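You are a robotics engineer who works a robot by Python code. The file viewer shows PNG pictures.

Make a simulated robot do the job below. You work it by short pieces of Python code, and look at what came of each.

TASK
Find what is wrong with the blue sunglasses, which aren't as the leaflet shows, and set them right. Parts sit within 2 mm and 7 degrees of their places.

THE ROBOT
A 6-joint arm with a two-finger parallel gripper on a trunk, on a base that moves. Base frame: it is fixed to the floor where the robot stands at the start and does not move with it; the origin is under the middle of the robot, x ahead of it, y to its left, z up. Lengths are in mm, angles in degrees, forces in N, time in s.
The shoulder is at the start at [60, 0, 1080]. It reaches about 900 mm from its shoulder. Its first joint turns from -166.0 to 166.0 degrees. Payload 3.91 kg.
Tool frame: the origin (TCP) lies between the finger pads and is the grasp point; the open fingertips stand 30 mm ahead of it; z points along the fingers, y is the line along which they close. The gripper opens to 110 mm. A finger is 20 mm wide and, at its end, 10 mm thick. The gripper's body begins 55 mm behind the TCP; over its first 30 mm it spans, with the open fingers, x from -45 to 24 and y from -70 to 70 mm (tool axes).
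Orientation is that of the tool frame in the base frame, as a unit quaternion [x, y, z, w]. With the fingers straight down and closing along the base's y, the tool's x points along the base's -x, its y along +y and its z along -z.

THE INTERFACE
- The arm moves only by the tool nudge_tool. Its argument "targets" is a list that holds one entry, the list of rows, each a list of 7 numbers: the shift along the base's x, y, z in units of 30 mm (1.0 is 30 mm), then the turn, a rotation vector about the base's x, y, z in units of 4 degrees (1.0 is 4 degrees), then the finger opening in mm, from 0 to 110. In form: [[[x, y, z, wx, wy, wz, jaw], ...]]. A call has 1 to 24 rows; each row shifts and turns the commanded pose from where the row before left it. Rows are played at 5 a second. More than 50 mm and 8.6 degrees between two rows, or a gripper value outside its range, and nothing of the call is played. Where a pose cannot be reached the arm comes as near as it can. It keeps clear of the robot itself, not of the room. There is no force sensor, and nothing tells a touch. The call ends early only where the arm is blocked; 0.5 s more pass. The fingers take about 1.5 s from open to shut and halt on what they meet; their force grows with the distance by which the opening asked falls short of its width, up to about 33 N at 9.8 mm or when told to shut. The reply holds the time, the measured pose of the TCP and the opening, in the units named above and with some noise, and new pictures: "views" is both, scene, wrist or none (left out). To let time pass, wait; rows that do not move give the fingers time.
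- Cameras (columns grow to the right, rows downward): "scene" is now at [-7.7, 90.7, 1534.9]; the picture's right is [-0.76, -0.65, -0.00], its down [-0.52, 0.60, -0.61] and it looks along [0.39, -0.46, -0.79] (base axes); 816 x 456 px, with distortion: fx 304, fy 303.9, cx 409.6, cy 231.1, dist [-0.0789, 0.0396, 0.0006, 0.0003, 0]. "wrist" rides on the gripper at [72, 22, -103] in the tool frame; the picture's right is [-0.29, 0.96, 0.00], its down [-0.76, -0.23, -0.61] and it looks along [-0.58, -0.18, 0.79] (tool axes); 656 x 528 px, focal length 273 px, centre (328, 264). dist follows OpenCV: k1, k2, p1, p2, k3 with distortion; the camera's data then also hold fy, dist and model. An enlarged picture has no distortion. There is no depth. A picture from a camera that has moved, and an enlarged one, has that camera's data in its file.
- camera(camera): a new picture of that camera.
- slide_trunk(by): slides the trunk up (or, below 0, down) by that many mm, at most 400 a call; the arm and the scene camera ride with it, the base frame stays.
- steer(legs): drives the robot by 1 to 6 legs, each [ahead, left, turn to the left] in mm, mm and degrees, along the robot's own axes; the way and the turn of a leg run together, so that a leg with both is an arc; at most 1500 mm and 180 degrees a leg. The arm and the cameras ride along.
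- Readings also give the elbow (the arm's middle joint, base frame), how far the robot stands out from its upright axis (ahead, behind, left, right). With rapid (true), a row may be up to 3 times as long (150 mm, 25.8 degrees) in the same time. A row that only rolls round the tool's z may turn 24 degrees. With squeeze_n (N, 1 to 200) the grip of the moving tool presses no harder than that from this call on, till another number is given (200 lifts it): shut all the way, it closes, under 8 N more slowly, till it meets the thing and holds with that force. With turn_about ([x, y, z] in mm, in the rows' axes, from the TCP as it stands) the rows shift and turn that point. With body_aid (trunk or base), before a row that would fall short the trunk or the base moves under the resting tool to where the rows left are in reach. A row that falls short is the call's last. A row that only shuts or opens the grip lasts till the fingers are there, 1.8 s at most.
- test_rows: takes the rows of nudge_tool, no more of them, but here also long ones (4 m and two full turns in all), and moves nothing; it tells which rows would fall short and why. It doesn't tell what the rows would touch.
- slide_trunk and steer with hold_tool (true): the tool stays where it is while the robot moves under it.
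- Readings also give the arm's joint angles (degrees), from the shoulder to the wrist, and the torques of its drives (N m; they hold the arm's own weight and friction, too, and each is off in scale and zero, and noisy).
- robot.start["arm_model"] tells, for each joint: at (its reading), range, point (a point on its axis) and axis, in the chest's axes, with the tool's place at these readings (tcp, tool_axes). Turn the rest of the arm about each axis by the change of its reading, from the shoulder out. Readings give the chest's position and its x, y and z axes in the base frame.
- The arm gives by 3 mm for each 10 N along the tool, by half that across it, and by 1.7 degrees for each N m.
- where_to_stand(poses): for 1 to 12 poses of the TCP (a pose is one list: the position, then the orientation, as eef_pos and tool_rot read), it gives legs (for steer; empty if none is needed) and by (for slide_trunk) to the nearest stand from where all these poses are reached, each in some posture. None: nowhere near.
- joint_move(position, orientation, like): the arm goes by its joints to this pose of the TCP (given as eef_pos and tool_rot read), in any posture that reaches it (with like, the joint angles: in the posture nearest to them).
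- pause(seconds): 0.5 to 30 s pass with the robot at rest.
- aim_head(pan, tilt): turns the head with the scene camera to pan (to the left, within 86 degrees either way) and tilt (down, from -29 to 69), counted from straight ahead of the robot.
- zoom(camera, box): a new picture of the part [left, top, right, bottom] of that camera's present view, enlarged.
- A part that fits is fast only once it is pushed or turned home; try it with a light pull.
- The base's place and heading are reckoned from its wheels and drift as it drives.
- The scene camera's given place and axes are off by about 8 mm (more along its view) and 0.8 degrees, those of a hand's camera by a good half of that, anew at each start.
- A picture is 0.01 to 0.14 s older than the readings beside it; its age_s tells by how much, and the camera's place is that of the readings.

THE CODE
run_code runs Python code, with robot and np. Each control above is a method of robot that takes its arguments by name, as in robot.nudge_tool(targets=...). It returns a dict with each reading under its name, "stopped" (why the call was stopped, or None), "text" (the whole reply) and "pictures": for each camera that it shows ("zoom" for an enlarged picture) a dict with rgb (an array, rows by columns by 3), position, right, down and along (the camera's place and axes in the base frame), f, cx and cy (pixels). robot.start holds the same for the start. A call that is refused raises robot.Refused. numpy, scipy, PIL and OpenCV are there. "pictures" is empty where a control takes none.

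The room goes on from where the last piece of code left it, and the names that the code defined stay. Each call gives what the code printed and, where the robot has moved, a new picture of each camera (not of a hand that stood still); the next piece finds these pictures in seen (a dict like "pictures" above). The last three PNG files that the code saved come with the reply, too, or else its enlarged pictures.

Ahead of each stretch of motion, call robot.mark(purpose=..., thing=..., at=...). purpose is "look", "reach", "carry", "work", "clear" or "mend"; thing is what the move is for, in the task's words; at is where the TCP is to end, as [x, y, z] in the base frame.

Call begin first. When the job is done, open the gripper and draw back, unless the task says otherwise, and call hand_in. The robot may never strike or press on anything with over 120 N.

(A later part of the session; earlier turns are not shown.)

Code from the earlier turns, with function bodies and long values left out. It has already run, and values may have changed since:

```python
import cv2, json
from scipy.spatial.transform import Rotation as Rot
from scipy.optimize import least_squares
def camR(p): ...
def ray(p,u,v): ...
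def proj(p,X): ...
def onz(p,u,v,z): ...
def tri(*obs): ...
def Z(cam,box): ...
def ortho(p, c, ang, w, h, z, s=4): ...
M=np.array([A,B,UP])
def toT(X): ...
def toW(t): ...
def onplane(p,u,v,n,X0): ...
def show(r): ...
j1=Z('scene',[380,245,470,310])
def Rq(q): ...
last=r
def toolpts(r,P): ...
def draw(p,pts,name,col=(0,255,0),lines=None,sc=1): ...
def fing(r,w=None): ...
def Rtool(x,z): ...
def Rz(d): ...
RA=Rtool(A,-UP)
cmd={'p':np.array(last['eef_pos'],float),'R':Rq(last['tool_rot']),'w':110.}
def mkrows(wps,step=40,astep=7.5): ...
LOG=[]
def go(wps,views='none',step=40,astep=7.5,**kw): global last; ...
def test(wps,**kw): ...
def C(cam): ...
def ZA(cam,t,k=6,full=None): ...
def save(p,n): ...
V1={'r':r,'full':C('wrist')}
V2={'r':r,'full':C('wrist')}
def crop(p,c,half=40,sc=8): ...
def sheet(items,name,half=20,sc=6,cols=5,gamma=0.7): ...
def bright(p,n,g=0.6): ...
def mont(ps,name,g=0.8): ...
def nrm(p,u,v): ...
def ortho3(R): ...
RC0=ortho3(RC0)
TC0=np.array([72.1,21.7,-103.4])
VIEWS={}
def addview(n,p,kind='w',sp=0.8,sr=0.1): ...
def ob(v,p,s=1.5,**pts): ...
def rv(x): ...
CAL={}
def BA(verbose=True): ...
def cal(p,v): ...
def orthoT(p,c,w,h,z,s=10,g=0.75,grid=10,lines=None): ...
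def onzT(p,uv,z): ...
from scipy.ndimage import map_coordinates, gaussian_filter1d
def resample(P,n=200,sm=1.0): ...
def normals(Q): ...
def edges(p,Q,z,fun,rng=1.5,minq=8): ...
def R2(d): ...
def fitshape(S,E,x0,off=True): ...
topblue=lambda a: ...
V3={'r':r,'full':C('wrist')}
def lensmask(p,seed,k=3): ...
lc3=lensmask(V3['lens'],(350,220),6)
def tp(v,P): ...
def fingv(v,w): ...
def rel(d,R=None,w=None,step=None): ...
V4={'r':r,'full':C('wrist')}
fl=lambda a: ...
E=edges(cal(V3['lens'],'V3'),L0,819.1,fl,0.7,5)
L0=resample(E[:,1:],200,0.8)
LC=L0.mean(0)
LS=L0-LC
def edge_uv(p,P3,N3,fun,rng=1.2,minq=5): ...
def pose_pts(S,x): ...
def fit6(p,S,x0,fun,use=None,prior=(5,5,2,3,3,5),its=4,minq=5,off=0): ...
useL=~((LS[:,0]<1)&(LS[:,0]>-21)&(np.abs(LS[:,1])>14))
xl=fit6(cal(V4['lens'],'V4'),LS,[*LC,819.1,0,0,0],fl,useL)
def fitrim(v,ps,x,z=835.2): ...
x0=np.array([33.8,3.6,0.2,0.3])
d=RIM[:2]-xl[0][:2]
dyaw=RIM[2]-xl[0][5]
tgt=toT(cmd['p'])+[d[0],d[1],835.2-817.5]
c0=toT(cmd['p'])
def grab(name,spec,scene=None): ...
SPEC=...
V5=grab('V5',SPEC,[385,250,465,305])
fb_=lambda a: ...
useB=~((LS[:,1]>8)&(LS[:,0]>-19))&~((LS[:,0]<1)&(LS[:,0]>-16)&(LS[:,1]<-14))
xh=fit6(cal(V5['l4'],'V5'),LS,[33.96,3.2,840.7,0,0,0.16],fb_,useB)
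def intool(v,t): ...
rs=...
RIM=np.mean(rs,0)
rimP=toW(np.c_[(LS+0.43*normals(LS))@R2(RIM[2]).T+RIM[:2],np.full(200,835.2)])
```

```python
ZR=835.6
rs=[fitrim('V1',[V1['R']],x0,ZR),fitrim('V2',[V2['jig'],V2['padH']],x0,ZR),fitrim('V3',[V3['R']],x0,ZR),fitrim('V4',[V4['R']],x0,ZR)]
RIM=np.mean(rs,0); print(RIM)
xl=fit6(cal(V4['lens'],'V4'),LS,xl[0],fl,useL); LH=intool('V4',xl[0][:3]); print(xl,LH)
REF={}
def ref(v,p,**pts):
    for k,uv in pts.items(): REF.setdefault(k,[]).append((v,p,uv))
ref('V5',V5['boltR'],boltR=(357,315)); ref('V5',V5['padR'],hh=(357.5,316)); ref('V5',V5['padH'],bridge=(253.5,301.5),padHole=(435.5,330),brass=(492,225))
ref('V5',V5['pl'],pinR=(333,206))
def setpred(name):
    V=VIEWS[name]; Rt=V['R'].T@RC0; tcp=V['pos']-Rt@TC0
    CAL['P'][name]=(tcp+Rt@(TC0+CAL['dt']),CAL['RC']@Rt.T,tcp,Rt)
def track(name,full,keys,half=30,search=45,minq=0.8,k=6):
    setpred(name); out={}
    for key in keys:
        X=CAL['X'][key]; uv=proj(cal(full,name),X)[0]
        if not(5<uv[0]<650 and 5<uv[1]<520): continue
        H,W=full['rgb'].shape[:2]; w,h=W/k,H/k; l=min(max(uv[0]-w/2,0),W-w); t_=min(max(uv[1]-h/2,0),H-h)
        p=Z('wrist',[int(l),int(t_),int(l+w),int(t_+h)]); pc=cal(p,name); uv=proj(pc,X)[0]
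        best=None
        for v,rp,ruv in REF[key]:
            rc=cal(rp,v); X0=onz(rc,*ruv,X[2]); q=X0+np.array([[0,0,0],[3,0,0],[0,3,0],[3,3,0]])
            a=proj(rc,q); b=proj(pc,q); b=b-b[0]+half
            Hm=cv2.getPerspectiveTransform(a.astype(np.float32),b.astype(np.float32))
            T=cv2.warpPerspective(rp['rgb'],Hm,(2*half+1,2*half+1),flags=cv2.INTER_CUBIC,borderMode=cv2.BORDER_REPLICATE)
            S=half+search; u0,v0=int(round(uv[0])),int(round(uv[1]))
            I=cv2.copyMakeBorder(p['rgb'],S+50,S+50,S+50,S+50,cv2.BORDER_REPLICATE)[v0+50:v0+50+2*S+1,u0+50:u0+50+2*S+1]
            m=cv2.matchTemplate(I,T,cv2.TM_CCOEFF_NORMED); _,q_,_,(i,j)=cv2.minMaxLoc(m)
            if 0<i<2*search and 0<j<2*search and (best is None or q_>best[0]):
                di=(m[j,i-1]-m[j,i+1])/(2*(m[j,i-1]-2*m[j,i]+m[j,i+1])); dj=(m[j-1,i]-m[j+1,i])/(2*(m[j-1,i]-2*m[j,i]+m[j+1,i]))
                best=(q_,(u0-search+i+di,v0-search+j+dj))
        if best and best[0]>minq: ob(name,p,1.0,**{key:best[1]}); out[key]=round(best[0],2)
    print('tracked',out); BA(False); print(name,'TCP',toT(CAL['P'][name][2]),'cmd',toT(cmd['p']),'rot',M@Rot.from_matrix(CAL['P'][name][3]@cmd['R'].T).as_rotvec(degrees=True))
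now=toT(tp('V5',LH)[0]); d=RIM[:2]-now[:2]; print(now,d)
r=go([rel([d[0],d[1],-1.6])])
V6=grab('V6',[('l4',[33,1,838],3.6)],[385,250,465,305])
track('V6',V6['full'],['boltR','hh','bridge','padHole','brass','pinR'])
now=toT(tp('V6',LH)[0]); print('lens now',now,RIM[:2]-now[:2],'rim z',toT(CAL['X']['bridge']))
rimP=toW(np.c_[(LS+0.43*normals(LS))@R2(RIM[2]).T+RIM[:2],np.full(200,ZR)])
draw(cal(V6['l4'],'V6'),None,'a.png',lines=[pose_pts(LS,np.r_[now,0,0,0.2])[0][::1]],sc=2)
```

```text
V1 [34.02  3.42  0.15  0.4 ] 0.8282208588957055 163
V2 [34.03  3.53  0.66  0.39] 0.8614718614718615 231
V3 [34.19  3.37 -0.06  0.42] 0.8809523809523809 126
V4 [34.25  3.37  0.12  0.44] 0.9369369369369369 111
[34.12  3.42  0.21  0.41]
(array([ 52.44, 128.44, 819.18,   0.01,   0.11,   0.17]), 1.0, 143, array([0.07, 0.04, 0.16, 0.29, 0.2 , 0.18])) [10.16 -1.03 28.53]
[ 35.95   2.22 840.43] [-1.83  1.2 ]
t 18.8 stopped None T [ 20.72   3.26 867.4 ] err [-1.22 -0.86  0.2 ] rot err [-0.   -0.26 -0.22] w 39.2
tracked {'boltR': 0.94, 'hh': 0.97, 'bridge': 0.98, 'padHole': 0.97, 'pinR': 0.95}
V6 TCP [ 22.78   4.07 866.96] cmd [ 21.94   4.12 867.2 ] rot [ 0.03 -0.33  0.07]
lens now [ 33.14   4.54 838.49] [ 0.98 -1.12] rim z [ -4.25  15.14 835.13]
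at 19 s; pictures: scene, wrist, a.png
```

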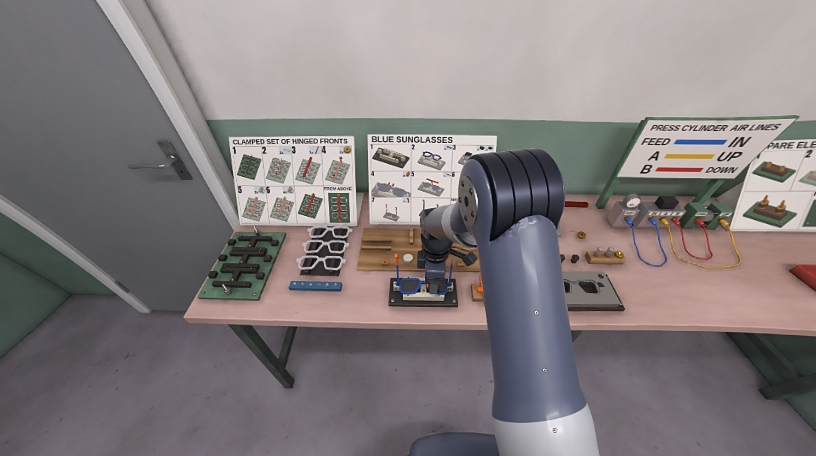

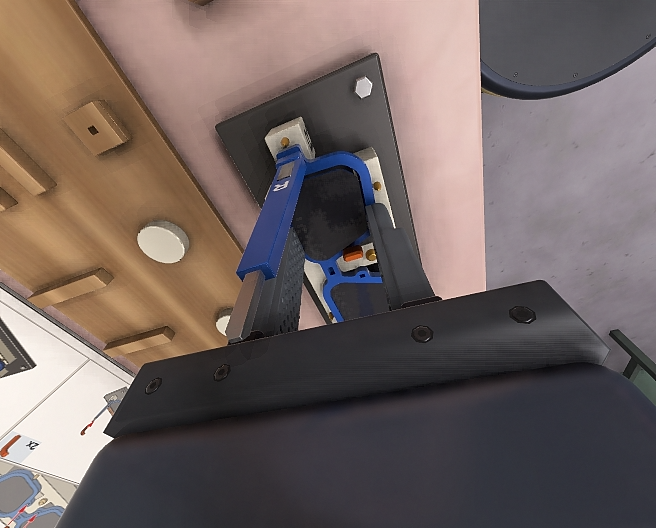

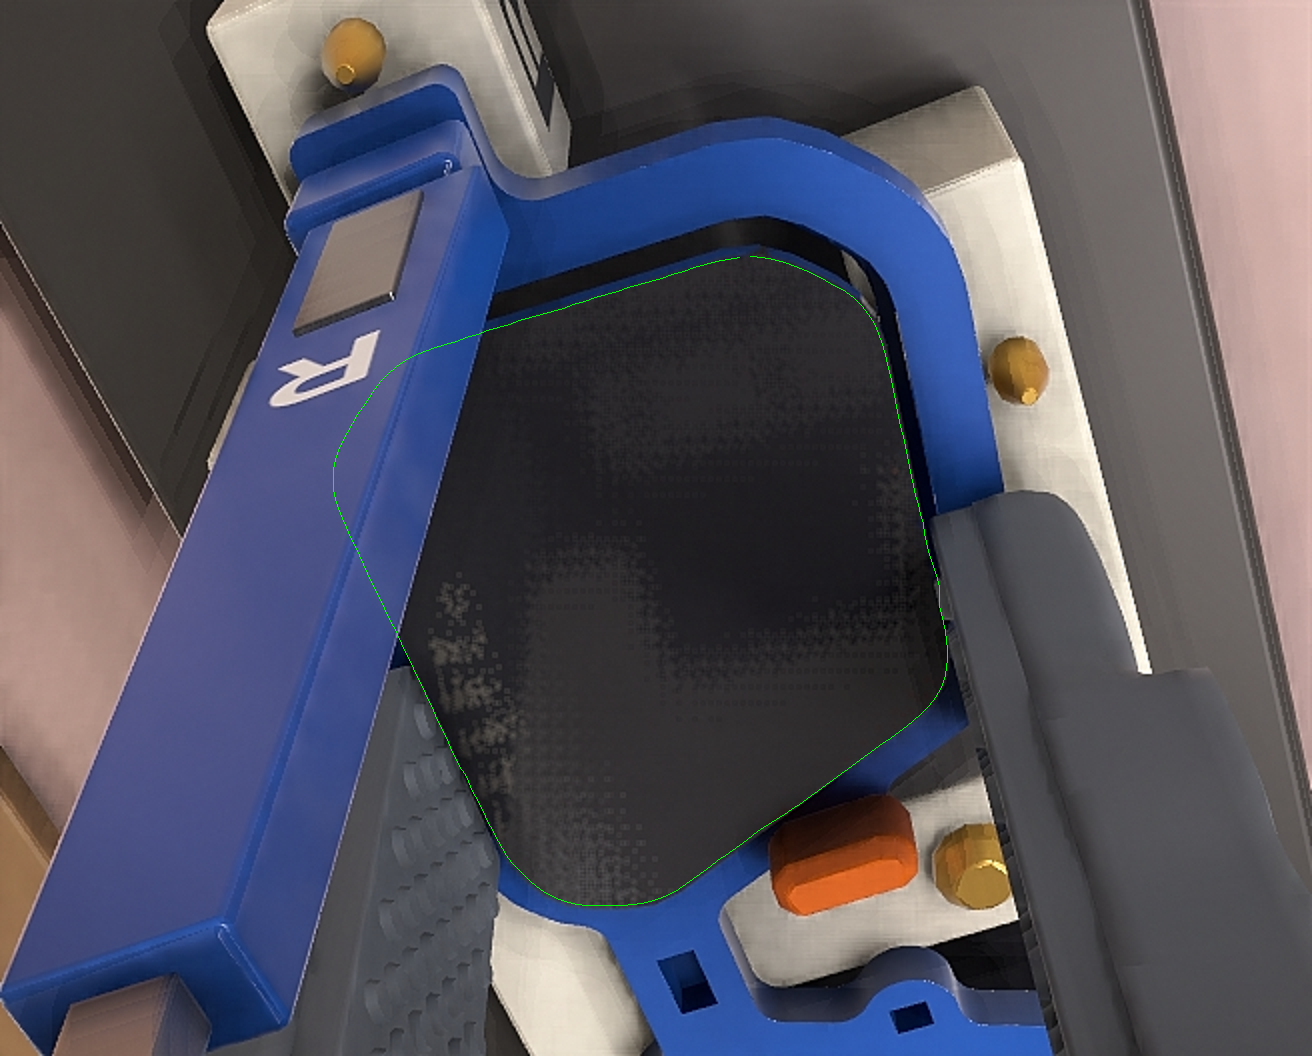

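```python
BA()
ZR=float(np.mean([CAL['X'][k][2] for k in('bridge','padHole')])); print(ZR)
rs=[fitrim('V1',[V1['R']],x0,ZR),fitrim('V2',[V2['jig'],V2['padH']],x0,ZR),fitrim('V3',[V3['R']],x0,ZR),fitrim('V4',[V4['R']],x0,ZR)]
RIM=np.mean(rs,0); print(RIM)
xl=fit6(cal(V4['lens'],'V4'),LS,xl[0],fl,useL); LH=intool('V4',xl[0][:3]); print(xl[0],LH)
for v in('V5','V6'): print(v,toT(tp(v,LH)[0]))
def rimdirect(v,p):
    S=LS+RIM[3]*normals(LS); Q=S@R2(RIM[2]).T+RIM[:2]
    E=edges(cal(p,v),Q,ZR,topblue,0.6,20); E=E[((LS[E[:,0].astype(int),0]>5)&(LS[E[:,0].astype(int),1]<3))]
    N=normals(S); idx=E[:,0].astype(int); dn=np.sum((E[:,1:]-Q[idx])*N[idx],1)
    s=least_squares(lambda x:N[idx]@x-dn,[0,0],loss='cauchy',f_scale=0.1); print('rim direct shift',s.x,len(E)); return s.x
rimdirect('V6',V6['l4'])
for l in LOG[-6:]: print(toT(l[0]),l[2]['joint angles'],l[2]['joint torques'])
```

```text
dt [ 4.11 -1.75  1.45] [0.61 0.51 0.71] dr [ 0.05 -0.03 -0.34] [0.2  0.18 0.12] hx,dy [9.69 0.7 ] cost 34.161146734790194
V1 [-0.32 -0.57 -0.21] [-0.03 -0.   -0.01] [130.62  19.53 990.56]
V2 [-0.56  0.03 -0.33] [ 0.02  0.04 -0.03] [ 55.16 109.17 916.08]
W0 [1.45 0.79 1.66] [ 0.03  0.03 -0.24] [ 310.35 -155.57 1135.71]
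S [ -1.36   6.35 -11.94] [ 0.45 -0.05  0.89] 
V3 [ 0.43  0.2  -0.02] [-0.    0.02  0.03] [ 41.47 128.63 855.1 ]
V4 [-0.24  0.83  0.15] [-0.   -0.01 -0.05] [ 42.03 128.21 847.49]
V5 [-0.38 -0.34 -0.77] [ 0.02 -0.04  0.02] [ 25.3    1.85 868.53]
V6 [ 0.92 -0.31  1.34] [-0.02 -0.    0.04] [ 22.78   4.07 866.96]
big [(('F', 109.9, 1, -1), [-0.4, -3.6]), (('F', 70, -1, -1), [0.3, 2.4]), (('V1', 'pl2'), [-2.1, -0.5]), (('V5', 'brass'), [0.5, -2.1])]
pinTR [ 37.98  30.36 836.94]; pinR [ 74.17   9.65 837.75]; padHole [-15.1   -2.04 835.07]; brass [ -4.62 -11.62 832.99]; pl1 [ 68.18  11.61 847.52]; pl2 [ 68.34   5.72 847.72]; pl3 [ 67.96   5.68 865.2 ]; pl4 [ 68.12  11.47 865.38]; pinBL [-45.91 -25.2  836.64]; pinTL [-46.57  30.87 836.27]; boltL [-88.93 -31.44 812.28]; wire [ 65.27   9.51 938.67]; hh [111.21 103.76 815.15]; h1 [120.99 113.61 813.97]; h2 [121.09  93.97 814.91]; h3 [101.43  94.05 814.75]; h4 [101.54 113.56 815.07]; boltR [ 79.87 -32.35 814.08]; bridge [ -4.25  15.14 835.13]; 
835.1025313402658
V1 [33.7   3.48  0.09  0.42] 0.845679012345679 162
V2 [33.68  3.6   0.65  0.39] 0.8275862068965517 232
V3 [33.88  3.43 -0.2   0.41] 0.9098360655737705 122
V4 [33.94  3.43 -0.04  0.43] 0.9238095238095239 105
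[33.8   3.49  0.12  0.41]
[ 52.3  128.6  818.98   0.1    0.09   0.12] [10.16 -1.   28.53]
V5 [ 35.67   2.26 840.06]
V6 [ 33.15   4.52 838.5 ]
rim direct shift [0.24 0.05] 50
[ 56. 111. 915.] [-13.2, 60.3, 0.0, 53.8, 0.0, 65.9, -82.7] [-0.51, -16.22, -0.73, -5.93, -0.15, 0.0, -0.06]
[ 42.2 129.2 855. ] [-14.4, 69.0, 0.0, 47.7, -0.1, 63.1, -78.2] [0.29, -17.31, -0.73, -5.37, -0.08, -0.22, -0.21]
[ 42.2 128.1 847.1] [-14.3, 69.7, 0.0, 47.6, -0.1, 62.5, -78.2] [-0.34, -17.37, -0.66, -5.39, -0.04, -0.05, -0.06]
[ 42.2 128.1 847.1] [-14.3, 69.8, 0.0, 47.5, -0.2, 62.7, -78.2] [0.2, -18.02, -0.88, -5.77, -0.03, -0.14, -0.11]
[ 23.77   2.92 868.8 ] [-18.4, 52.5, 0.0, 80.5, -0.3, 47.1, -74.0] [0.54, -14.41, -0.81, -4.54, -0.1, -0.16, -0.15]
[ 21.94   4.12 867.2 ] [-18.7, 52.9, 0.0, 79.9, -0.3, 47.2, -73.7] [-0.06, -14.83, -0.71, -4.29, -0.06, -0.11, -0.08]
at 19 s; pictures: none, as the robot has not moved
```

```python
def lenscheck(name):
    global V,RIM,ZR
    V=grab(name,[('l4',[33,1,838],3.6)],[385,250,465,305])
    track(name,V['full'],['boltR','hh','bridge','padHole','pinR'])
    b=toT(CAL['X']['bridge'])-np.array([-4.25,15.14,835.13]); ZR=835.1+b[2]; RIM=np.array([33.8+b[0],3.49+b[1],0.12,0.41])
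    now=toT(tp(name,LH)[0]); print('lens now',now,'to go',RIM[:2]-now[:2],'bottom above rim',now[2]-2-ZR); rimdirect(name,V['l4'])
    draw(cal(V['l4'],name),None,'a.png',lines=[pose_pts(LS,np.r_[now,0,0,0.2])[0]],sc=2); return V
r=go([rel([0.65,-0.85,-0.7])])
V7=lenscheck('V7')
```

```text
t 19.2 stopped None T [ 22.12   2.34 867.8 ] err [-0.47 -0.93  1.3 ] rot err [ 0.05 -0.15 -0.12] w 39.2
tracked {'boltR': 0.94, 'hh': 0.98, 'bridge': 0.98, 'padHole': 0.98, 'pinR': 0.95}
V7 TCP [ 22.9    3.61 866.6 ] cmd [ 22.59   3.27 866.5 ] rot [ 0.08 -0.3  -0.01]
lens now [ 33.26   4.07 838.12] to go [ 0.72 -0.58] bottom above rim 0.9880626051819945
rim direct shift [ 0.11 -0.03] 50
at 19 s; pictures: scene, wrist, a.png
```

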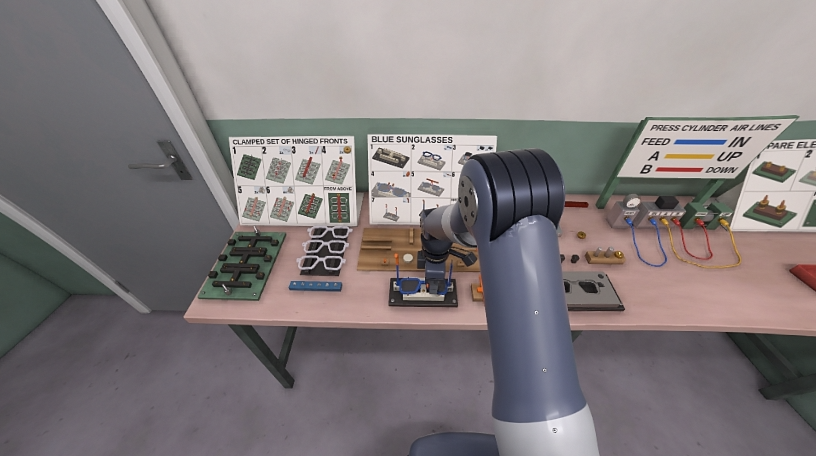

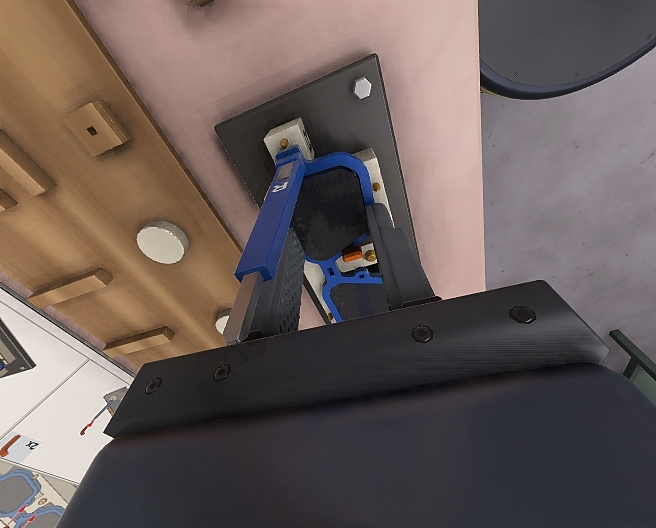

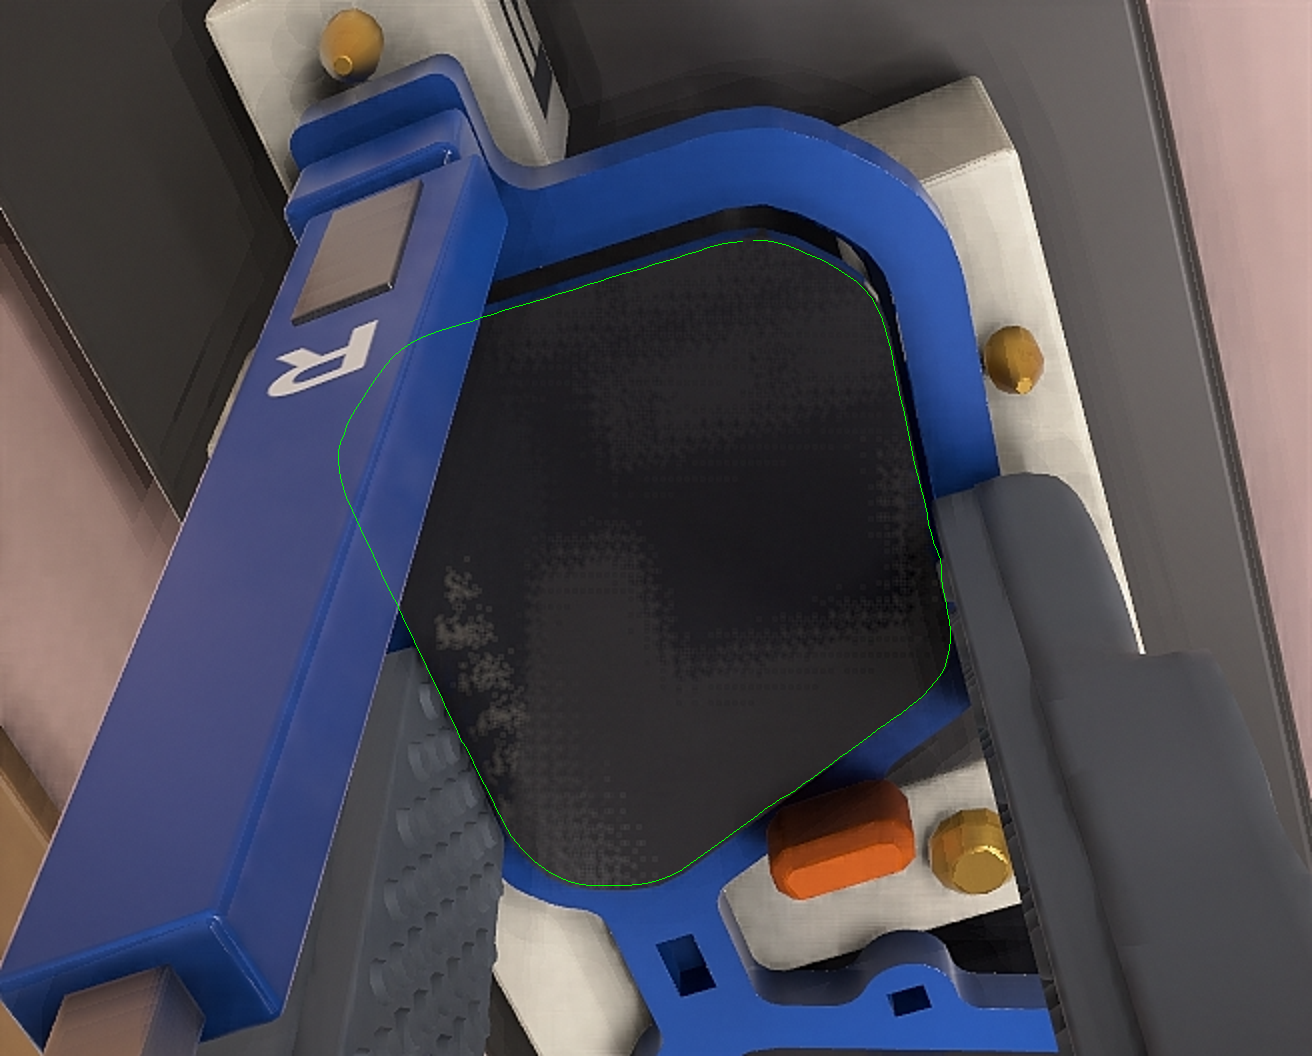

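```python
c=cmd['p'].copy()
r=go([(c+np.array([0.75,-0.6,-0.3])@M,None,None),(c+np.array([0.75,-0.6,-1.6])@M,None,None)])
V8=lenscheck('V8')
```

```text
t 19.8 stopped None T [ 23.69   1.69 866.6 ] err [ 0.35 -0.98  1.7 ] rot err [ 0.    0.   -0.22] w 39.0
tracked {'boltR': 0.95, 'hh': 0.97, 'bridge': 0.98, 'padHole': 0.98, 'pinR': 0.94}
V8 TCP [ 23.99   2.63 866.73] cmd [ 23.34   2.67 864.9 ] rot [-0.06 -0.09 -0.02]
lens now [ 34.24   3.02 838.22] to go [-0.32  0.54] bottom above rim 1.2388876785058756
rim direct shift [ 0.32 -0.37] 50
at 20 s; pictures: scene, wrist, a.png
```

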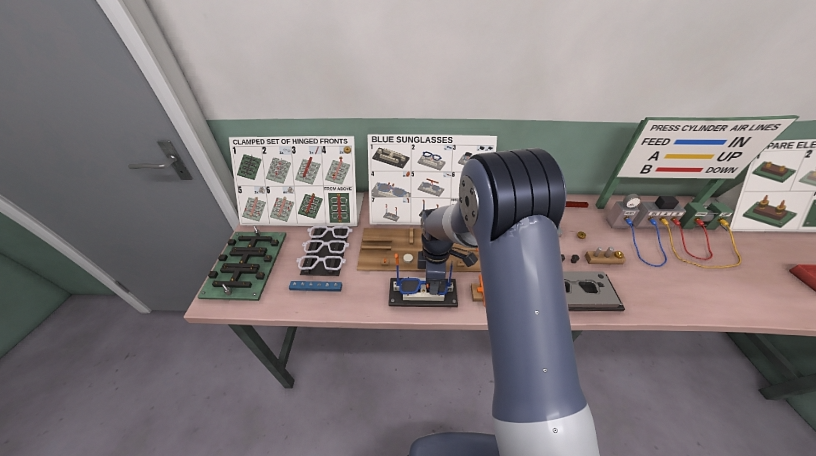

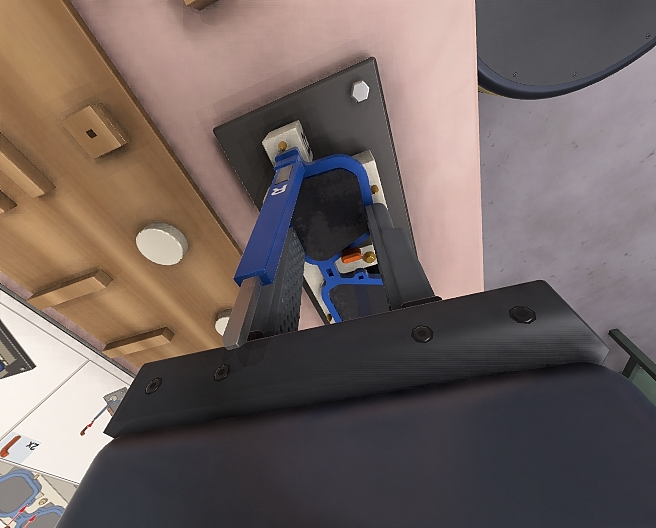

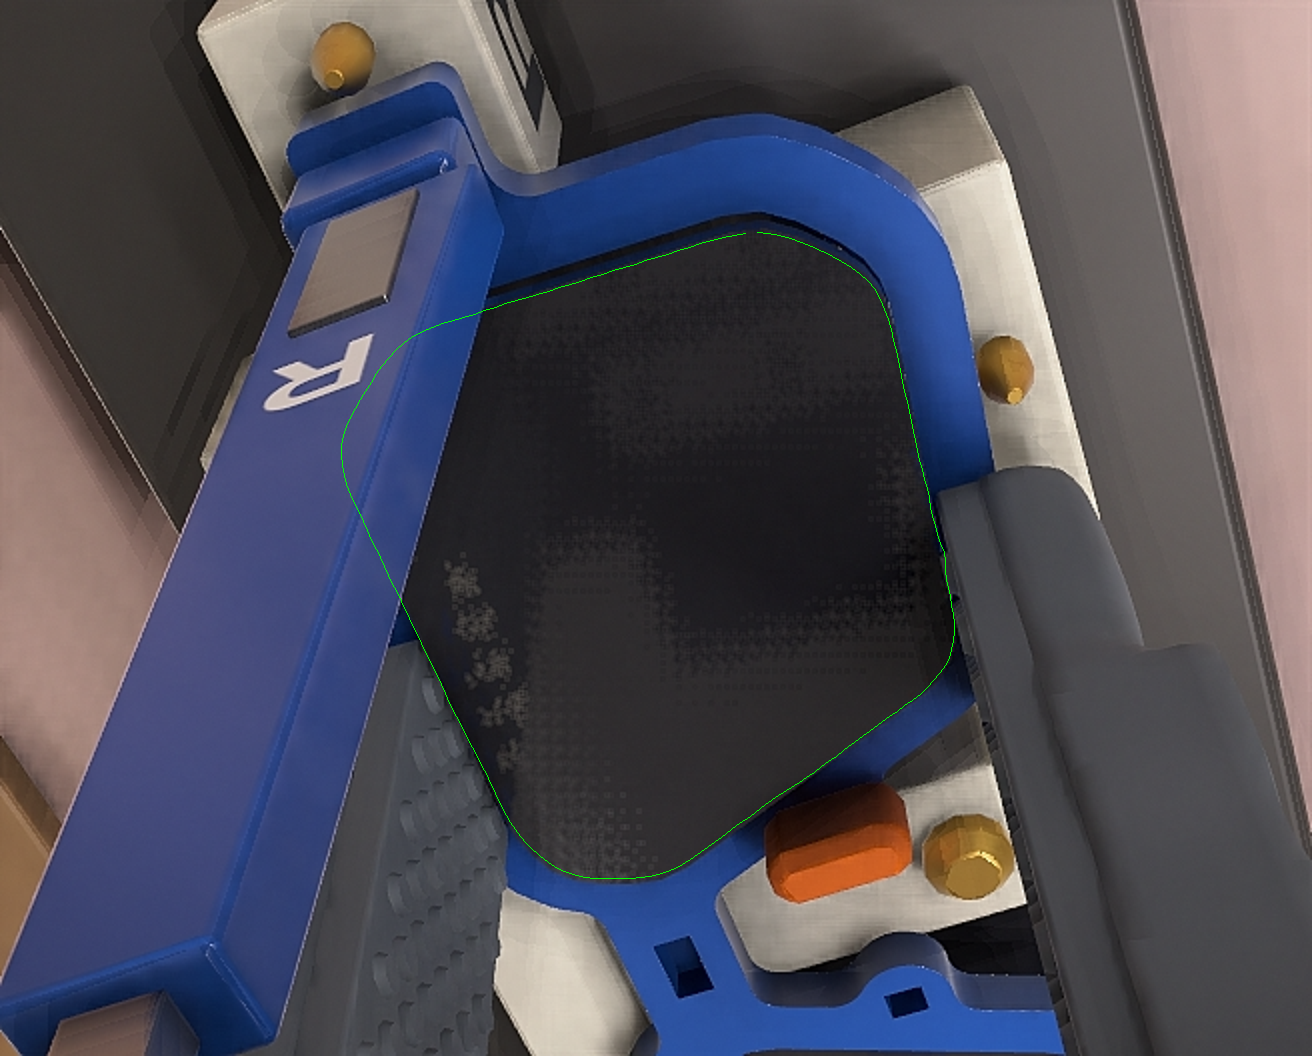

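```python
def shift(a,b,box):
    l,t,r_,bt=box; A_=cv2.cvtColor(a['rgb'],cv2.COLOR_RGB2GRAY).astype(np.float32); B_=cv2.cvtColor(b['rgb'],cv2.COLOR_RGB2GRAY).astype(np.float32)
    W=np.array([[1,0,l],[0,1,t]],np.float32)
    cc,W=cv2.findTransformECC(A_[t:bt,l:r_],B_,W,cv2.MOTION_TRANSLATION,(3,100,1e-6),None,3); return np.round([W[0,2]-l,W[1,2]-t],2).tolist()
boxes=dict(boltL=(120,395,165,430),boltR=(625,402,665,438),Ltip=(150,20,200,70),Lrim=(200,320,260,368),bridge=(365,245,410,278),wire=(610,70,640,125),body=(412,150,470,235),fing=(445,320,475,368))
for n,(a,b) in dict(s56=(V5,V6),s67=(V6,V7),s78=(V7,V8)).items():
    print(n,{k:shift(a['s'],b['s'],bx) for k,bx in boxes.items()})
for l in LOG[-4:]: print(toT(l[0]),l[2]['joint angles'],l[2]['joint torques'])
sz=Z('scene',[418,275,462,303]); bright(sz,'a.png',0.7)
wz=ZA('wrist',[30,-20,836],6,V8['full']); wz2=ZA('wrist',[22,20,836],6,V8['full']); mont([wz2,wz],'b.png',0.6)
```

```text
s56 {'boltL': [0.029999999329447746, -0.23000000417232513], 'boltR': [-0.05999999865889549, -0.18000000715255737], 'Ltip': [0.10000000149011612, -0.20999999344348907], 'Lrim': [0.009999999776482582, -0.20000000298023224], 'bridge': [-1.5099999904632568, -0.2199999988079071], 'wire': [-0.05999999865889549, -0.12999999523162842], 'body': [-8.789999961853027, -2.0399999618530273], 'fing': [-7.039999961853027, -1.9600000381469727]}
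s67 {'boltL': [0.019999999552965164, 0.10999999940395355], 'boltR': [-0.05000000074505806, 0.07000000029802322], 'Ltip': [-0.28999999165534973, 0.28999999165534973], 'Lrim': [-0.019999999552965164, 0.18000000715255737], 'bridge': [-0.20000000298023224, 0.2199999988079071], 'wire': [-0.3100000023841858, 0.3499999940395355], 'body': [0.14000000059604645, 2.4800000190734863], 'fing': [-0.10999999940395355, 1.7300000190734863]}
s78 {'boltL': [0.1899999976158142, -0.1899999976158142], 'boltR': [0.10000000149011612, -0.05999999865889549], 'Ltip': [0.6700000166893005, 0.8799999952316284], 'Lrim': [0.18000000715255737, 0.8100000023841858], 'bridge': [2.3399999141693115, 1.0], 'wire': [0.7300000190734863, 1.0399999618530273], 'body': [4.340000152587891, 3.2200000286102295], 'fing': [3.140000104904175, 3.140000104904175]}
[ 23.77   2.92 868.8 ] [-18.4, 52.5, 0.0, 80.5, -0.3, 47.1, -74.0] [0.54, -14.41, -0.81, -4.54, -0.1, -0.16, -0.15]
[ 21.94   4.12 867.2 ] [-18.7, 52.9, 0.0, 79.9, -0.3, 47.2, -73.7] [-0.06, -14.83, -0.71, -4.29, -0.06, -0.11, -0.08]
[ 22.59   3.27 866.5 ] [-18.6, 52.9, 0.0, 80.2, -0.3, 46.9, -73.7] [0.54, -13.77, -0.75, -3.92, -0.1, -0.17, -0.13]
[ 23.34   2.67 864.9 ] [-18.5, 52.8, 0.0, 80.4, -0.1, 46.8, -74.0] [-0.34, -11.65, -0.59, -3.12, -0.19, -0.31, -0.05]
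at 20 s; pictures: a.png, b.png
```

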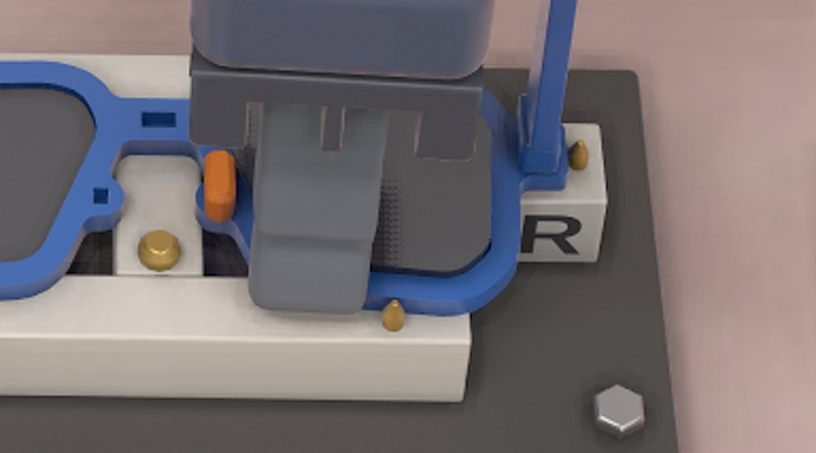

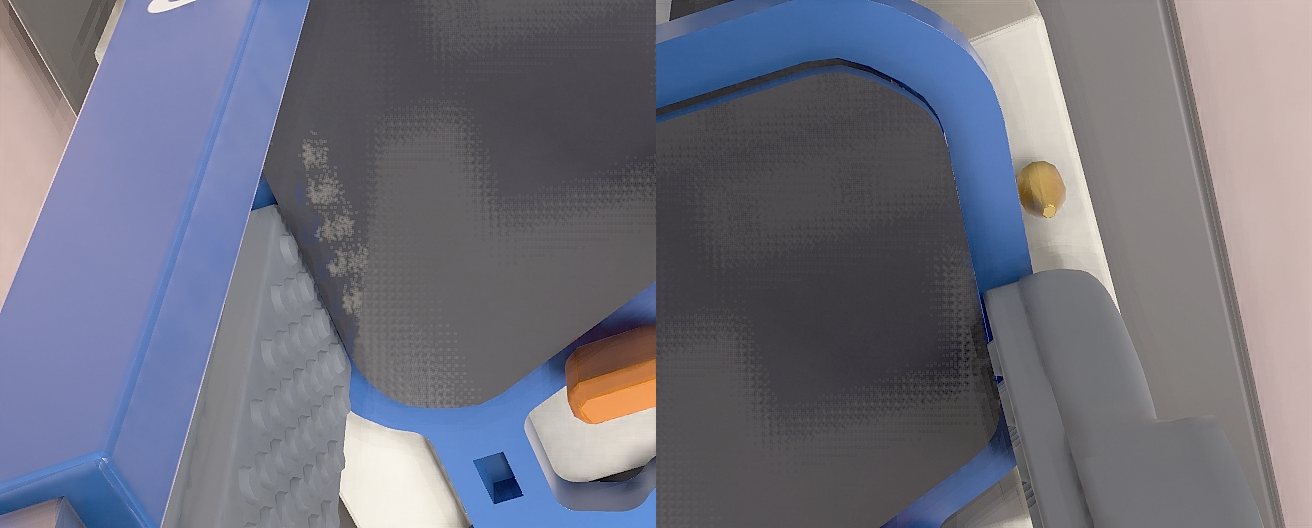

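```python
robot.mark(purpose='carry',thing='right lens',at=cmd['p'].tolist())
r=go([rel([0,0,0.8],w=44),(None,None,44),(None,None,44),rel([0,0,8],w=44,step=4)])
V9=grab('V9',[('l4',[33,1,835],3.6),('l',[10,1,835],2.4)],[385,250,465,305])
track('V9',V9['full'],['boltR','hh','pinR'])
bright(V9['l4'],'a.png',0.7); bright(Z('scene',[400,270,460,305]),'b.png',0.7)
```

```text
t 21.5 stopped None T [ 24.24   1.49 873.2 ] err [ 0.9  -1.18  0.3 ] rot err [-0.1  -0.2  -0.12] w 43.8
tracked {'boltR': 0.95, 'hh': 0.97, 'pinR': 0.93}
V9 TCP [ 24.43   2.49 872.06] cmd [ 23.34   2.67 872.9 ] rot [-0.1  -0.3   0.02]
at 22 s; pictures: scene, wrist, a.png, b.png
```

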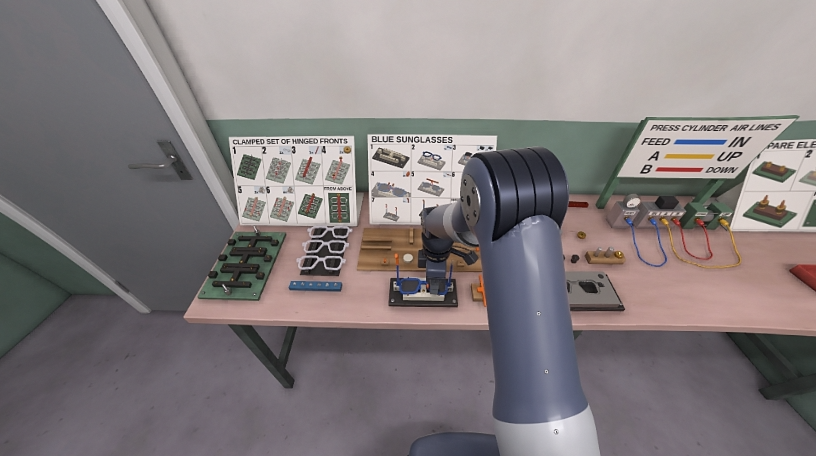

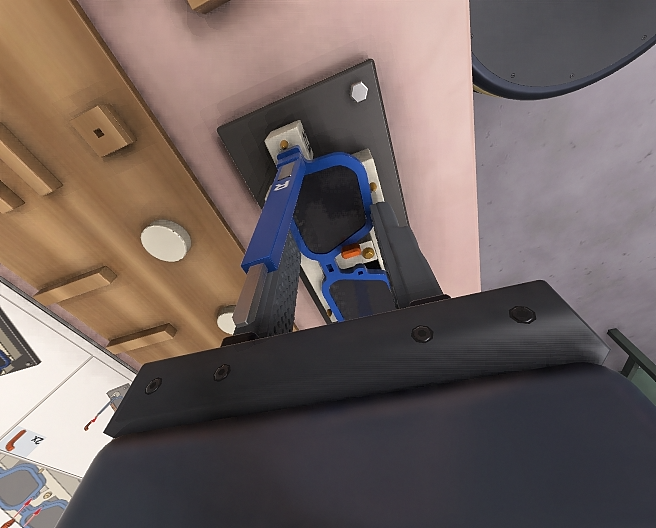

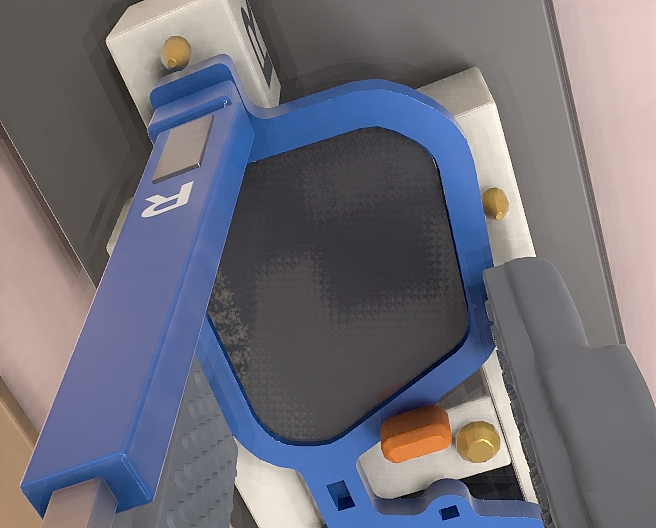

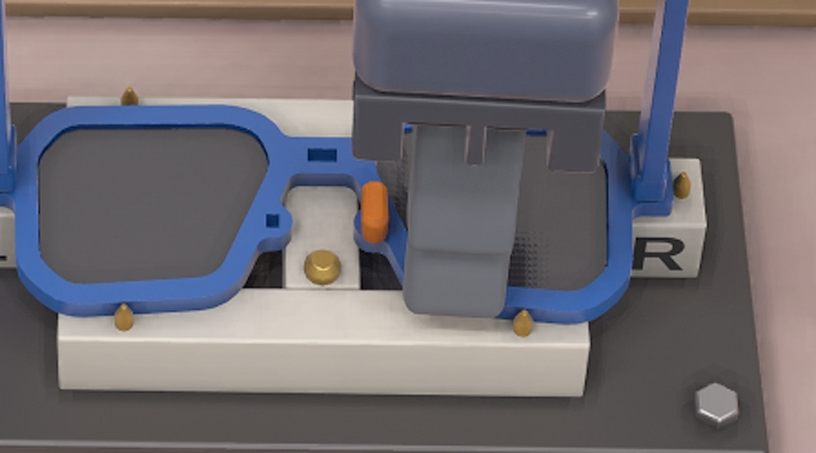

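```python
def wallprofile(v,p,side):
    # brightness across the inner wall on the side that faces the camera, against depth under the rim's top
    Q=(LS+0.41*normals(LS))@R2(0.12).T+RIM[:2]
    sel=(LS[:,0]<-18)&(LS[:,1]>2)&(LS[:,1]<14)
    Q=Q[sel]; out=[]
    for dz in np.arange(0.5,-3.1,-0.25):
        uv=proj(cal(p,v),toW(np.c_[Q,np.full(len(Q),ZR+dz)])); out.append((dz,int(map_coordinates(p['rgb'][...,2].astype(float),[uv[:,1],uv[:,0]],order=1).mean()),int(map_coordinates(p['rgb'][...,0].astype(float),[uv[:,1],uv[:,0]],order=1).mean())))
    print([(float(a),b,c) for a,b,c in out])
V9['z']=ZA('wrist',[10,5,835],6,V9['full']); wallprofile('V9',V9['z'],0)
robot.mark(purpose='work',thing='right lens (press home)',at=toW([32,3,864]).tolist())
r=go([(toW([28,3,873]),None,25),(toW([31.3,3,872]),None,8),(None,None,8),(None,None,8),(toW([31.3,3,865]),None,8,3.5),(toW([31.3,3,858]),None,8,2),(None,None,8)],squeeze_n=200)
print(r['joint torques'])
V10=grab('V10',[('l4',[33,1,835],3.6),('z',[10,5,835],6)],[385,250,465,305])
track('V10',V10['full'],['boltR','hh','pinR'])
mont([V9['z'],V10['z']],'a.png',0.7); bright(Z('scene',[400,270,460,305]),'b.png',0.7)
```

```text
[(0.5, 105, 29), (0.25, 60, 11), (0.0, 44, 8), (-0.25, 41, 9), (-0.5, 39, 9), (-0.75, 36, 8), (-1.0, 35, 13), (-1.25, 38, 23), (-1.5, 36, 28), (-1.75, 39, 33), (-2.0, 41, 39), (-2.25, 43, 43), (-2.5, 43, 44), (-2.75, 44, 44), (-3.0, 46, 46)]
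t 23.8 stopped None T [ 31.9    2.07 863.8 ] err [ 0.6  -0.93  5.8 ] rot err [ 0.05 -0.15 -0.12] w 7.8
[0.77, -8.73, -0.71, -1.52, -0.11, -0.6, -0.17]
tracked {'boltR': 0.96, 'hh': 0.96, 'pinR': 0.92}
V10 TCP [ 32.02   2.47 865.58] cmd [ 31.3   3.  858. ] rot [ 0.09 -0.1  -0.1 ]
at 24 s; pictures: scene, wrist, a.png, b.png
```

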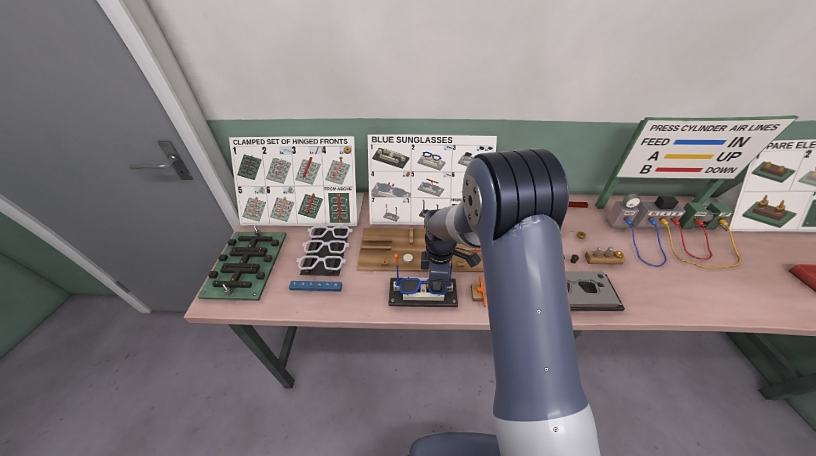

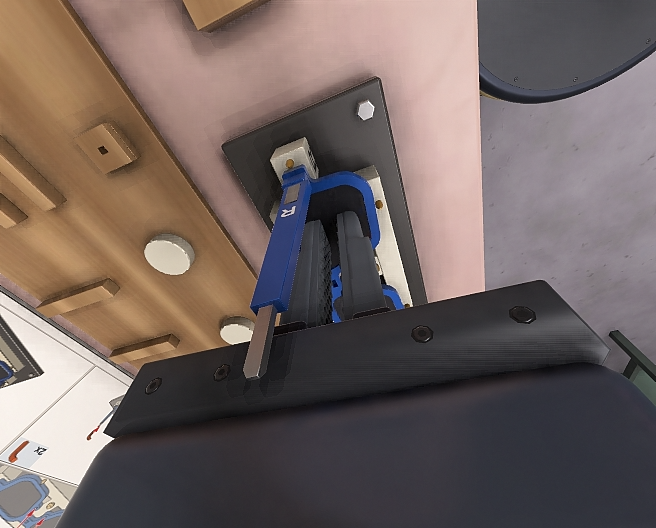

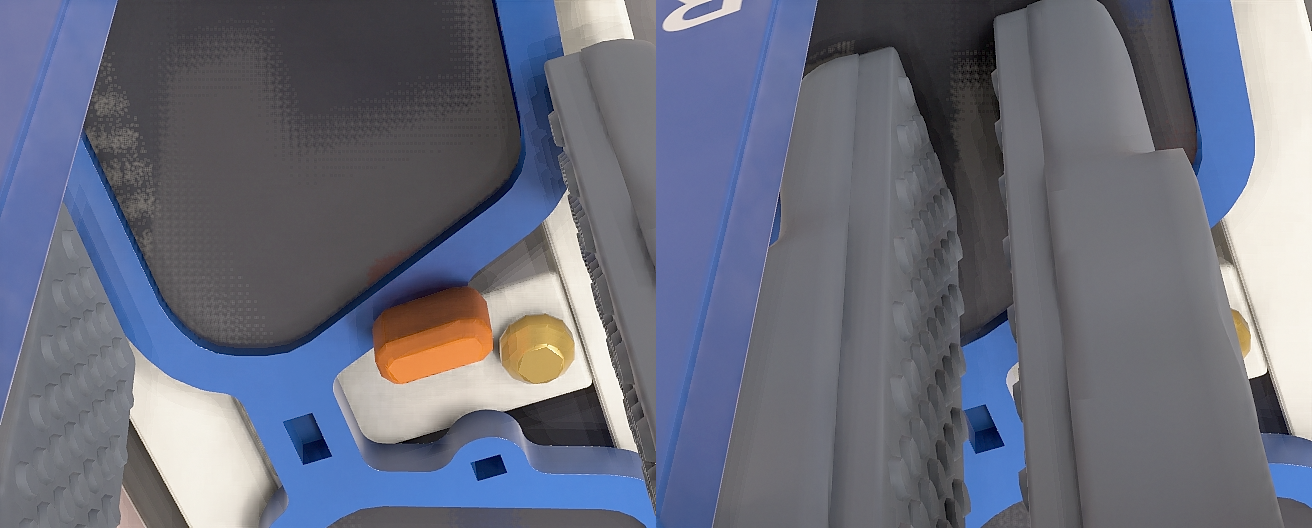

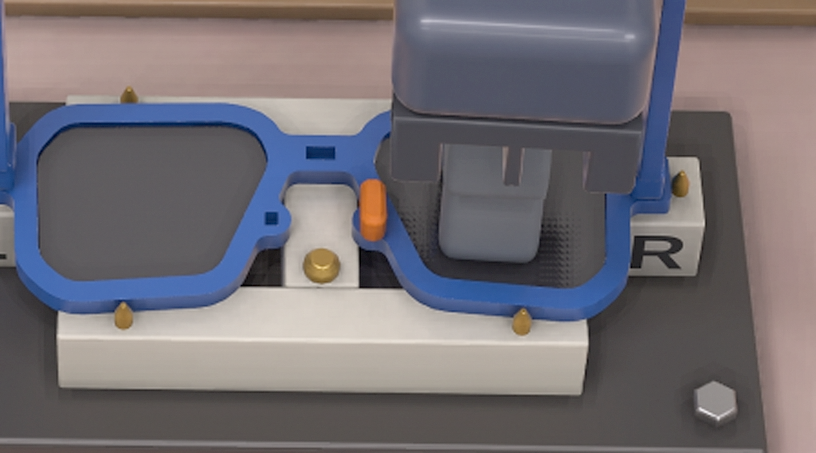

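```python
def wall(v,p,Q,lab=''):
    # Q: points of the rim's top edge (bench a,b); prints blue minus red against depth
    out=[]
    for dz in np.arange(1.0,-3.1,-0.25):
        uv=proj(cal(p,v),toW(np.c_[Q,np.full(len(Q),ZR+dz)])); f=lambda c:map_coordinates(p['rgb'][...,c].astype(float),[uv[:,1],uv[:,0]],order=1).mean()
        out.append(f'{dz:.2f}:{f(2):.0f}/{f(0):.0f}')
    print(lab,' '.join(out))
QR=(LS+0.41*normals(LS))@R2(0.12).T+RIM[:2]
sel=(LS[:,0]<-18)&(LS[:,1]>4)&(LS[:,1]<8)
wall('V9',V9['z'],QR[sel],'R before'); wall('V10',V10['z'],QR[sel],'R pressed')
wall('V2',V2['padH'],QR[sel],'R empty')
QL=(QR-[-4.25,15.14])@R2(0.3); QL[:,0]*=-1; QL=QL@R2(0.3).T+[-4.25,15.14]
sel2=(LS[:,0]>18)&(np.abs(LS[:,1])<8); wall('V1',V1['L'],QL[sel2],'L outer')
sel3=(LS[:,1]<-15)&(LS[:,0]>-9)&(LS[:,0]<0); wall('V3',V3['padH'],QL[sel3],'L near'); wall('V2',V2['padH'],QL[sel3],'L near')
```

```text
R before 1.00:161/56 0.75:107/33 0.50:48/4 0.25:40/7 0.00:37/7 -0.25:35/7 -0.50:32/7 -0.75:28/8 -1.00:35/23 -1.25:34/26 -1.50:39/34 -1.75:42/40 -2.00:42/41 -2.25:42/42 -2.50:44/44 -2.75:44/44 -3.00:45/45
R pressed 1.00:28/8 0.75:26/9 0.50:24/9 0.25:24/10 0.00:22/9 -0.25:27/16 -0.50:33/25 -0.75:35/29 -1.00:37/35 -1.25:37/37 -1.50:38/38 -1.75:39/38 -2.00:39/39 -2.25:40/39 -2.50:40/40 -2.75:40/40 -3.00:41/41
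R empty 1.00:168/102 0.75:162/100 0.50:69/15 0.25:58/7 0.00:59/9 -0.25:58/8 -0.50:56/8 -0.75:56/8 -1.00:55/7 -1.25:56/8 -1.50:57/7 -1.75:57/7 -2.00:58/7 -2.25:57/6 -2.50:55/5 -2.75:54/5 -3.00:53/4
L outer 1.00:124/26 0.75:124/28 0.50:123/35 0.25:99/29 0.00:50/6 -0.25:34/0 -0.50:31/2 -0.75:29/2 -1.00:25/2 -1.25:25/7 -1.50:38/25 -1.75:39/30 -2.00:37/30 -2.25:38/32 -2.50:38/33 -2.75:38/33 -3.00:39/34
L near 1.00:156/50 0.75:156/51 0.50:157/51 0.25:156/50 0.00:157/50 -0.25:157/50 -0.50:156/50 -0.75:140/48 -1.00:57/11 -1.25:34/5 -1.50:31/4 -1.75:30/4 -2.00:28/3 -2.25:26/2 -2.50:25/8 -2.75:33/24 -3.00:35/29
L near 1.00:150/52 0.75:150/52 0.50:150/52 0.25:150/52 0.00:150/52 -0.25:151/52 -0.50:151/52 -0.75:151/52 -1.00:150/54 -1.25:148/58 -1.50:117/46 -1.75:65/16 -2.00:35/3 -2.25:30/3 -2.50:29/4 -2.75:29/4 -3.00:27/4
at 24 s; pictures: none, as the robot has not moved
```

```python
jS=cal(j1,'S')
print('holder L',toT(onz(jS,129,116,815)),'pad top',toT(onz(jS,128,99,824)))
r=go([(toW([31.3,3,854]),None,8,2),(None,None,8)]); print(r['joint torques'])
PL=toT(onz(jS,129,116,815))
robot.mark(purpose='reach',thing='left nose pad',at=toW([PL[0],PL[1],850]).tolist())
r=go([(toW([31.3,3,872]),None,8,9),(toW([27,20,890]),None,14,25),(toW([10,85,895]),RA,24,35),(toW([-30,PL[1]+2,893]),RA,24,40)])
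V11=grab('V11',[('padL',[PL[0],PL[1],820],6),('jig',[0,3,835],3),('padH',[-8,5,835],6),('Ltip',[-74,5,945],2.5),('pinTL',[-46,30,836],6)],[380,245,470,310])
bright(V11['jig'],'a.png'); mont([V11['padL'],V11['padH']],'b.png'); bright(V11['Ltip'],'c.png',0.8)
```

```text
holder L [-119.56  102.35  815.  ] pad top [-119.66  104.55  824.  ]
t 24.5 stopped None T [ 31.96   2.   863.7 ] err [ 0.66 -1.    9.7 ] rot err [ 0.2  -0.1  -0.12] w 7.8
[0.97, -5.58, -0.6, -0.48, -0.13, -0.95, -0.13]
t 26.5 stopped None T [-29.44 101.64 890.4 ] err [ 0.56 -2.7  -2.6 ] rot err [-0.1   0.05 -0.03] w 24.3
at 27 s; pictures: scene, wrist, a.png, b.png, c.png
```

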